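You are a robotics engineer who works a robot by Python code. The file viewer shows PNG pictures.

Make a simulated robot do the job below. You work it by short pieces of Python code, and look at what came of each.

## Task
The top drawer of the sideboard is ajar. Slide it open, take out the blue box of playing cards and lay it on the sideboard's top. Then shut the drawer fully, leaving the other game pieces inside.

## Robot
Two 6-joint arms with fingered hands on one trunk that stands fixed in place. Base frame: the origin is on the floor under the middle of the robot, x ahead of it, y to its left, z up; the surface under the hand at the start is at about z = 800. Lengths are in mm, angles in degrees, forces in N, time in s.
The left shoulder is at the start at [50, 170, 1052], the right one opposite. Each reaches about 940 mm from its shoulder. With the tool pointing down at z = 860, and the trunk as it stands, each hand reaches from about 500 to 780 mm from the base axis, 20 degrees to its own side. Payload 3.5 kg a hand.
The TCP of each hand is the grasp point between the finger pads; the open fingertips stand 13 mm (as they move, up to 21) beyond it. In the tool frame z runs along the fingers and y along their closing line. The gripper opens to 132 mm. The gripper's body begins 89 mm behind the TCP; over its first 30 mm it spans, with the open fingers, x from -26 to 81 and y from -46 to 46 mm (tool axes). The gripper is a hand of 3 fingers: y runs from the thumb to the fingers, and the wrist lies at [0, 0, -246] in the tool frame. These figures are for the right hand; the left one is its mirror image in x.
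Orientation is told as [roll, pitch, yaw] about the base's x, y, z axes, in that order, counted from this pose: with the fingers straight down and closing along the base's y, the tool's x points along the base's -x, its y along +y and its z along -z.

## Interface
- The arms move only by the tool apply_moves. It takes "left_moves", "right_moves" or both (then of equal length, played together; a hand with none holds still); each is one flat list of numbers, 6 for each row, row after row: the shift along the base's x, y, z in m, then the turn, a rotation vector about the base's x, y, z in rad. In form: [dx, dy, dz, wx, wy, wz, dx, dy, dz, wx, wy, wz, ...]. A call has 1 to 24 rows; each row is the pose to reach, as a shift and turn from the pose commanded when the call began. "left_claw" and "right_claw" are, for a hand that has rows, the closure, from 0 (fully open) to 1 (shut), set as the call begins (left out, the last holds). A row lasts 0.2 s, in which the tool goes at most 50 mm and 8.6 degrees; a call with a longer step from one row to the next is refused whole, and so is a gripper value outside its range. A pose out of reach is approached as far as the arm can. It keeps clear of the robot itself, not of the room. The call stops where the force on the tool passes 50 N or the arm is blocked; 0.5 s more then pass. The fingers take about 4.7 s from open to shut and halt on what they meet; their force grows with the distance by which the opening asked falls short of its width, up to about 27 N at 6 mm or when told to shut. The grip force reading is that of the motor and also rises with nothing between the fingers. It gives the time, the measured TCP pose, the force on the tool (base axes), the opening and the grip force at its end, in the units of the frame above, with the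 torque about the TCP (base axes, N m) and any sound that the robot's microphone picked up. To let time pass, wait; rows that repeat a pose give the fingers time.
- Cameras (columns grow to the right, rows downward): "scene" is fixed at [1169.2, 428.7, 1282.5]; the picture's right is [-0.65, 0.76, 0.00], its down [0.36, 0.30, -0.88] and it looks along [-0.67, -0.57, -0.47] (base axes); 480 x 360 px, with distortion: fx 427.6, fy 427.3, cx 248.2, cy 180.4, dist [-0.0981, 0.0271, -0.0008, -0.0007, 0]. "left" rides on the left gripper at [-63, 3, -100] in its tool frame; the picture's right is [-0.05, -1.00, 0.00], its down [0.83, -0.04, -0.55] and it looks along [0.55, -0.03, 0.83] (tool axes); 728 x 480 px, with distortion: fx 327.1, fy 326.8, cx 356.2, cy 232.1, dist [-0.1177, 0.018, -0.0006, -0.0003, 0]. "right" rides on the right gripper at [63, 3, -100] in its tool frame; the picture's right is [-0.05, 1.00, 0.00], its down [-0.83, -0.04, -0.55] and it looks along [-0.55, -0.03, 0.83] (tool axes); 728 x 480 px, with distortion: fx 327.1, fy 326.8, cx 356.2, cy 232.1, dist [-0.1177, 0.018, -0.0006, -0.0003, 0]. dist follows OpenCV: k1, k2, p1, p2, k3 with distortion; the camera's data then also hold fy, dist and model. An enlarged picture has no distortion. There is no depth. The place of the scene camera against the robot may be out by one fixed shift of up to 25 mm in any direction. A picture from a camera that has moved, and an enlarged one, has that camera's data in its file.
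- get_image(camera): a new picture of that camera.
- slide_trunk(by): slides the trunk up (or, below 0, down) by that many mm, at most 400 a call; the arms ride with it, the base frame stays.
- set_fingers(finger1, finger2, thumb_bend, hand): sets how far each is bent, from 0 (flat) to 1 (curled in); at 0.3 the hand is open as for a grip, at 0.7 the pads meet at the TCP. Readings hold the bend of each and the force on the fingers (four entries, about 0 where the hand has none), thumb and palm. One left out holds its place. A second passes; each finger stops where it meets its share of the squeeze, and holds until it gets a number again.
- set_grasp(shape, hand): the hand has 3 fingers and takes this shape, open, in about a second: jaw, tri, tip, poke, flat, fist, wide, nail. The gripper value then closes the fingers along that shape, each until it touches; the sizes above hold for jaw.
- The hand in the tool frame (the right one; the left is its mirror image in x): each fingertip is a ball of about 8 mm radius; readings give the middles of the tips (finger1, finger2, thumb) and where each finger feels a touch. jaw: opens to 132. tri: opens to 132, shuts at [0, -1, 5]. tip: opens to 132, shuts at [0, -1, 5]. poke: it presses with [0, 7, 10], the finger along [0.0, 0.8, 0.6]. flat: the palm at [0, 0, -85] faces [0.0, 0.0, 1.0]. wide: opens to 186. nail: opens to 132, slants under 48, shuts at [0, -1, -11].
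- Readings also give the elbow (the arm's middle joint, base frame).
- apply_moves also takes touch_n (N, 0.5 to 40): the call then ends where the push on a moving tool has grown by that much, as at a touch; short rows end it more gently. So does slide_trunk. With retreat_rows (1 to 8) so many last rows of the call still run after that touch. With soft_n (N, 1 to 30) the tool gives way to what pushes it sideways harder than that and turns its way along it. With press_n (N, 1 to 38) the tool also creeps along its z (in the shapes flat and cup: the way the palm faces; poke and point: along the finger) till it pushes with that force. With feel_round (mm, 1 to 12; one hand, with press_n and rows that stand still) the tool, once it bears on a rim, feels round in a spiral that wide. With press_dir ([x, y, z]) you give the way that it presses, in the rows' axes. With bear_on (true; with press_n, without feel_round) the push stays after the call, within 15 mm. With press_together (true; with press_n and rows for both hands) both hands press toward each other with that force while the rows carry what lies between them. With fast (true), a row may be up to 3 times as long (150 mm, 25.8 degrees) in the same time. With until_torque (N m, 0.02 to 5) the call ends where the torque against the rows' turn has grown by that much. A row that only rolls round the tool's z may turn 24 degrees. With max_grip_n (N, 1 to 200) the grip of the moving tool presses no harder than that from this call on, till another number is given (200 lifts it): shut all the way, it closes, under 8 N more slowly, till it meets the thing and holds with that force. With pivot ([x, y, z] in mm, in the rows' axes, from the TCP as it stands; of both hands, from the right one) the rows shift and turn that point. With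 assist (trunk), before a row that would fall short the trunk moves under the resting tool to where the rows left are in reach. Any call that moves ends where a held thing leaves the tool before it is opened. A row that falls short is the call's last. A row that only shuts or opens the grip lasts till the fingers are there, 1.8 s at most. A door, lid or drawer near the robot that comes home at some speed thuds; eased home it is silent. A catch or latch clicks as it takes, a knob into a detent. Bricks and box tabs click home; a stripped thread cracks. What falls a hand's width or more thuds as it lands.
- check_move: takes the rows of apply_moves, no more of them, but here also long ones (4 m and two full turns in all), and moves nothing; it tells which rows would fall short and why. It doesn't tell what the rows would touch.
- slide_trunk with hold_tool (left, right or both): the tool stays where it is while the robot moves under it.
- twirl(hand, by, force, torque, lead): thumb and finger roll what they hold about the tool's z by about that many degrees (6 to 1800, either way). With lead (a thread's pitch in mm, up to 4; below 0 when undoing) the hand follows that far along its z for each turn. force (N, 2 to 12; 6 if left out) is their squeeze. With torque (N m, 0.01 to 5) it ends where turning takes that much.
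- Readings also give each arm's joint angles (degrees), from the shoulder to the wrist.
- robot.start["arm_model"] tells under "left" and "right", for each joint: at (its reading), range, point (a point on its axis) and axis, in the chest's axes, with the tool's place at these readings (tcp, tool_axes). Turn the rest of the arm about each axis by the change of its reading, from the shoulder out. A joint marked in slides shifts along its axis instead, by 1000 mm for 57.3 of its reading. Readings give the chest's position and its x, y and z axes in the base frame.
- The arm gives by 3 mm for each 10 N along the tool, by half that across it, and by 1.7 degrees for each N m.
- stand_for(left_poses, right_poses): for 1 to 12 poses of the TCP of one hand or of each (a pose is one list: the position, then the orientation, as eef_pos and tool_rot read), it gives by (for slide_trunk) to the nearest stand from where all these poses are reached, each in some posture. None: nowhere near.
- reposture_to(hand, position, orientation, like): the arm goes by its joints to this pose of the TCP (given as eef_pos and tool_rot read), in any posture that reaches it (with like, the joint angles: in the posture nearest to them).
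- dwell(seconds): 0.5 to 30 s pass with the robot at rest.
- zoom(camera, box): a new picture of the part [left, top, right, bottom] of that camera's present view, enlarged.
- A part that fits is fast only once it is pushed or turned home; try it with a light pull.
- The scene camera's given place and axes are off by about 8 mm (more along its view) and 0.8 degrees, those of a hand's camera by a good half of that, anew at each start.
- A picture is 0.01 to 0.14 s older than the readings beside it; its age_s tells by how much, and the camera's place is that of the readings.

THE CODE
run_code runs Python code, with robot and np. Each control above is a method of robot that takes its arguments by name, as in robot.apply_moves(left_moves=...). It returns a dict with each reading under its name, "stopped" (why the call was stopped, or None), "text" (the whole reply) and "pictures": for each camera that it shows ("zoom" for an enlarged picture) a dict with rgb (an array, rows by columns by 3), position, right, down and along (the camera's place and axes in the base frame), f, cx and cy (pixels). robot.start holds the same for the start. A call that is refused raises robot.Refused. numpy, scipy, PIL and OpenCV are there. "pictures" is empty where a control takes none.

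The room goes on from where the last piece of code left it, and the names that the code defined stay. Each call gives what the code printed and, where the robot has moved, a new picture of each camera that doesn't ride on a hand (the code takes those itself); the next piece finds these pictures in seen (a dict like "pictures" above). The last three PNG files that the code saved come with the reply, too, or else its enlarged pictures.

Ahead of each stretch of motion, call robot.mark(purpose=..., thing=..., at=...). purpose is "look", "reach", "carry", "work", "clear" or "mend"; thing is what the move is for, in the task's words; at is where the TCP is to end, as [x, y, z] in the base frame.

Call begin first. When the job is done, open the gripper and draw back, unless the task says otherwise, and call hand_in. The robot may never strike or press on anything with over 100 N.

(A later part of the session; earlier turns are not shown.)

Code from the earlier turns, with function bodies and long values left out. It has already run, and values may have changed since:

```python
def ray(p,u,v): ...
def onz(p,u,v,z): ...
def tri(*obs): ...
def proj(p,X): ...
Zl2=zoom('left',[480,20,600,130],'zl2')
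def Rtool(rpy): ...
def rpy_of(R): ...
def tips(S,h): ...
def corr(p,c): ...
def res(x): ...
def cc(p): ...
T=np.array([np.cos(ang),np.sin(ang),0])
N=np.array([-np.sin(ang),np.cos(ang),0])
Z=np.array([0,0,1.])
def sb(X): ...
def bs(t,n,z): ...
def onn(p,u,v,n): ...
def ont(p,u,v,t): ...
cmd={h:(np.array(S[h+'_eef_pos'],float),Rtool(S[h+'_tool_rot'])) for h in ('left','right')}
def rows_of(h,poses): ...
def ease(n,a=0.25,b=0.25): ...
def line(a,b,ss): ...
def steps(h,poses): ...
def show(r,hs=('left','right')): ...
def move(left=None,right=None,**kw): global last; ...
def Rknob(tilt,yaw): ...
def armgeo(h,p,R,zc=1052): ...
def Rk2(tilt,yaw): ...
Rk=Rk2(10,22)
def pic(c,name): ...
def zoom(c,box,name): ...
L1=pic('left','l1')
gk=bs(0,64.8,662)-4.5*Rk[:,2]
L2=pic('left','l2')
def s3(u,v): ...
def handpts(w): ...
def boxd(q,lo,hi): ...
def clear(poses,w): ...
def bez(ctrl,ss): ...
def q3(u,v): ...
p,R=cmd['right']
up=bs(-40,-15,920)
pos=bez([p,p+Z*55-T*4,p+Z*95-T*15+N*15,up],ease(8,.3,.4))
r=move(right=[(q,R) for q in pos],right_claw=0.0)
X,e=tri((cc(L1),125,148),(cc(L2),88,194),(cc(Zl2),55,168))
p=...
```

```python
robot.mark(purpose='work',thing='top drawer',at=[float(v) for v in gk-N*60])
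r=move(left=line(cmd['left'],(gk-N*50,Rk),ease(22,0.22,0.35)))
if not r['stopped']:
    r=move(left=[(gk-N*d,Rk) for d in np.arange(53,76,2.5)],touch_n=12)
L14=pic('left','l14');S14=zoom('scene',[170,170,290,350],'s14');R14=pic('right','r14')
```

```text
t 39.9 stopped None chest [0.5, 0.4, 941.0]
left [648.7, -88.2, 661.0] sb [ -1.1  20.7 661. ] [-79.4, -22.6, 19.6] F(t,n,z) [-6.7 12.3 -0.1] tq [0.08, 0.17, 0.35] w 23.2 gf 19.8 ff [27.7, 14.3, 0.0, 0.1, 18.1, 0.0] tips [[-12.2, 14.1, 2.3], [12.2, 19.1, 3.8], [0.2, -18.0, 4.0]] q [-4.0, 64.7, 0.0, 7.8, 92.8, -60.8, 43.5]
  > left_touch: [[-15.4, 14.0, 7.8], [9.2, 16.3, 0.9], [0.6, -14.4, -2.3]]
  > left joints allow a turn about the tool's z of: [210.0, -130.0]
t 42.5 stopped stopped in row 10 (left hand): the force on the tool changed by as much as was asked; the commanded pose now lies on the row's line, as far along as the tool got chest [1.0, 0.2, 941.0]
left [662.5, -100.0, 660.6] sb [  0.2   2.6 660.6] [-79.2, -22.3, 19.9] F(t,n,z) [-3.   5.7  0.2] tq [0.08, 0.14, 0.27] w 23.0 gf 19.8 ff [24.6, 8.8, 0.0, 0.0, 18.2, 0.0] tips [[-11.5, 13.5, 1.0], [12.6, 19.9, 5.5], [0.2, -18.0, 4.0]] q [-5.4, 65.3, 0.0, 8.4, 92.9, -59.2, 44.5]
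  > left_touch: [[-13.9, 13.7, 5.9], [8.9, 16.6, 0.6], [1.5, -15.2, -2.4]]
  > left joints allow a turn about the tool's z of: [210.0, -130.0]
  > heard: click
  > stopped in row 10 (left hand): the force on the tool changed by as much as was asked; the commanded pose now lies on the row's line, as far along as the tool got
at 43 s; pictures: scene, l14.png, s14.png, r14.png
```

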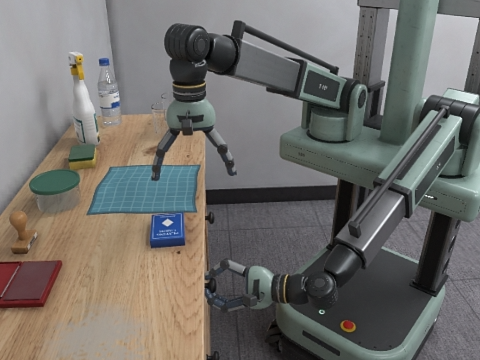

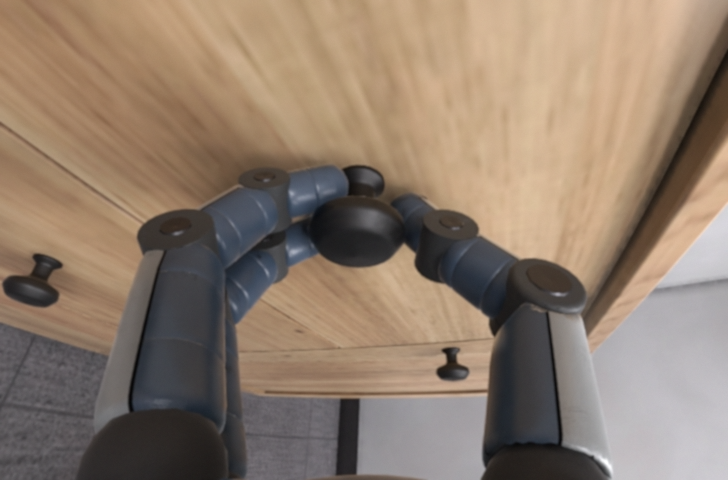

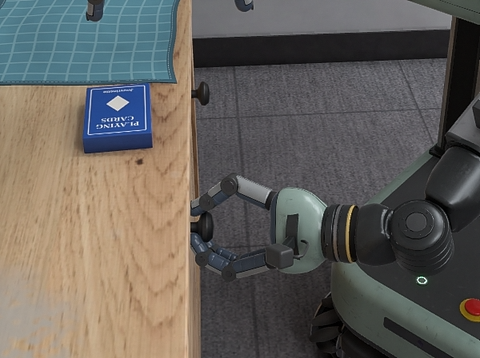

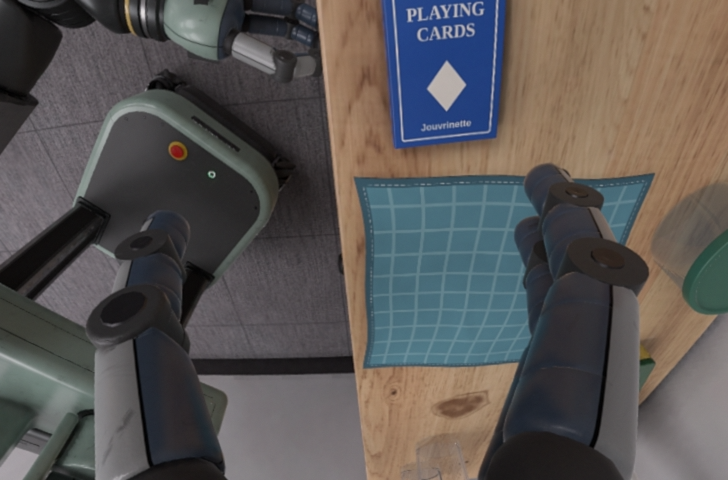

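```python
p,R=cmd['left']
back=p+N*110+T*25+Z*25
robot.mark(purpose='clear',thing='knob of the top drawer',at=[float(v) for v in back])
r=move(left=[(p+N*1.5,R),(p+N*3,R),(p+N*4,R),(p+N*5,R),(p+N*6,R),(p+N*7,R)],left_claw=0.5)
if r['left_grip_width']>48:
    p,R=cmd['left']
    pos=bez([p,p+N*45,back],ease(12,.3,.4))
    r=move(left=[(q,R) for q in pos],left_claw=0.0)
L15=pic('left','l15');S15=zoom('scene',[130,190,260,360],'s15');L16=zoom('left',[0,0,728,400],'l16')
```

```text
t 44.2 stopped None chest [0.9, 0.3, 941.0]
left [658.2, -94.3, 661.8] sb [  1.2   9.7 661.8] [-79.4, -23.0, 19.3] F(t,n,z) [-0.6 -0.1 -1.3] tq [0.01, 0.02, -0.01] w 67.0 gf 0.1 ff [0.1, 0.0, 0.1, 0.1, 0.0, 0.0] tips [[-11.8, 42.1, 4.7], [11.6, 41.3, 4.7], [0.1, -42.0, 4.2]] q [-4.7, 65.2, 0.0, 8.3, 92.9, -60.4, 43.5]
  > left joints allow a turn about the tool's z of: [210.0, -130.0]
t 47.0 stopped None chest [0.9, 0.3, 941.0]
left [604.1, -4.7, 686.7] sb [ 26.8 111.2 686.7] [-79.4, -23.0, 19.3] F(t,n,z) [ 0.   0.  -0.2] tq [-0.03, 0.03, 0.01] w 131.6 gf 0.0 ff [0.0, 0.1, 0.0, 0.0, 0.1, 0.1] tips [[-12.5, 73.4, 5.2], [11.9, 73.8, 4.3], [-0.4, -76.1, 3.3]] q [6.1, 65.2, 0.0, 4.9, 88.3, -70.1, 43.6]
  > left joints allow a turn about the tool's z of: [210.0, -120.0]
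at 47 s; pictures: scene, l15.png, s15.png, l16.png
```

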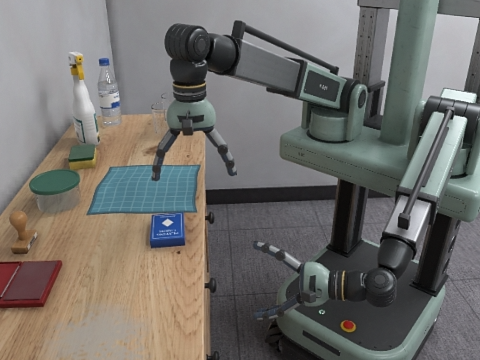

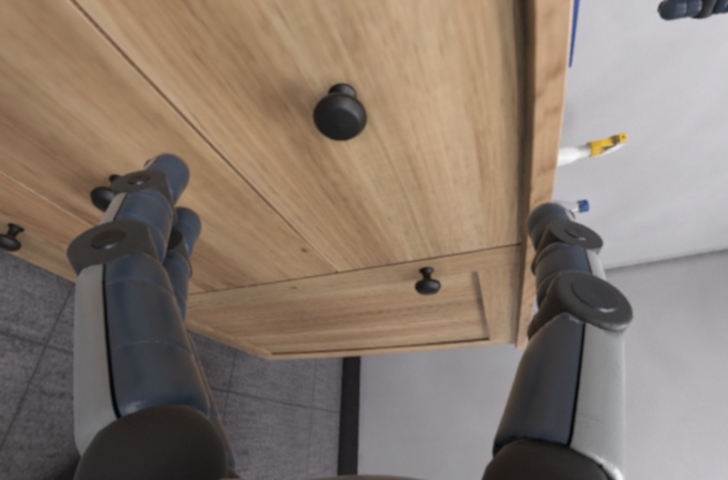

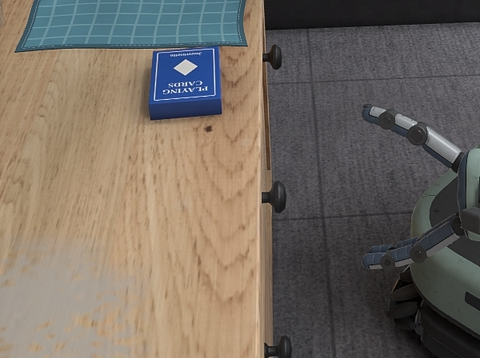

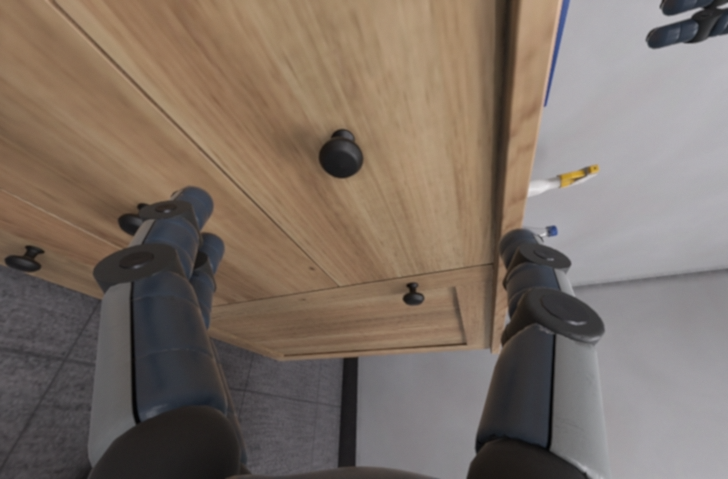

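```python
X,e=tri((cc(L15),340,116),(cc(S15),278,197));print('top knob',sb(X),e,'(shut lower knob n=10.9)')
print('box',[sb(onz(cc(S15),u,v,818.5)) for u,v in [(152,52),(219,47),(222,98),(149,103)]])
```

```text
top knob [  2.5  12.2 662.7] [0.5, 0.5] (shut lower knob n=10.9)
box [array([ -44.6, -108.8,  818.5]), array([-48.9, -42.1, 818.5]), array([ 40.5, -35.5, 818.5]), array([  43.3, -101.9,  818.5])]
at 47 s; pictures: none, as the robot has not moved
```

Request:
hand_in()

```text
Handed in.
```

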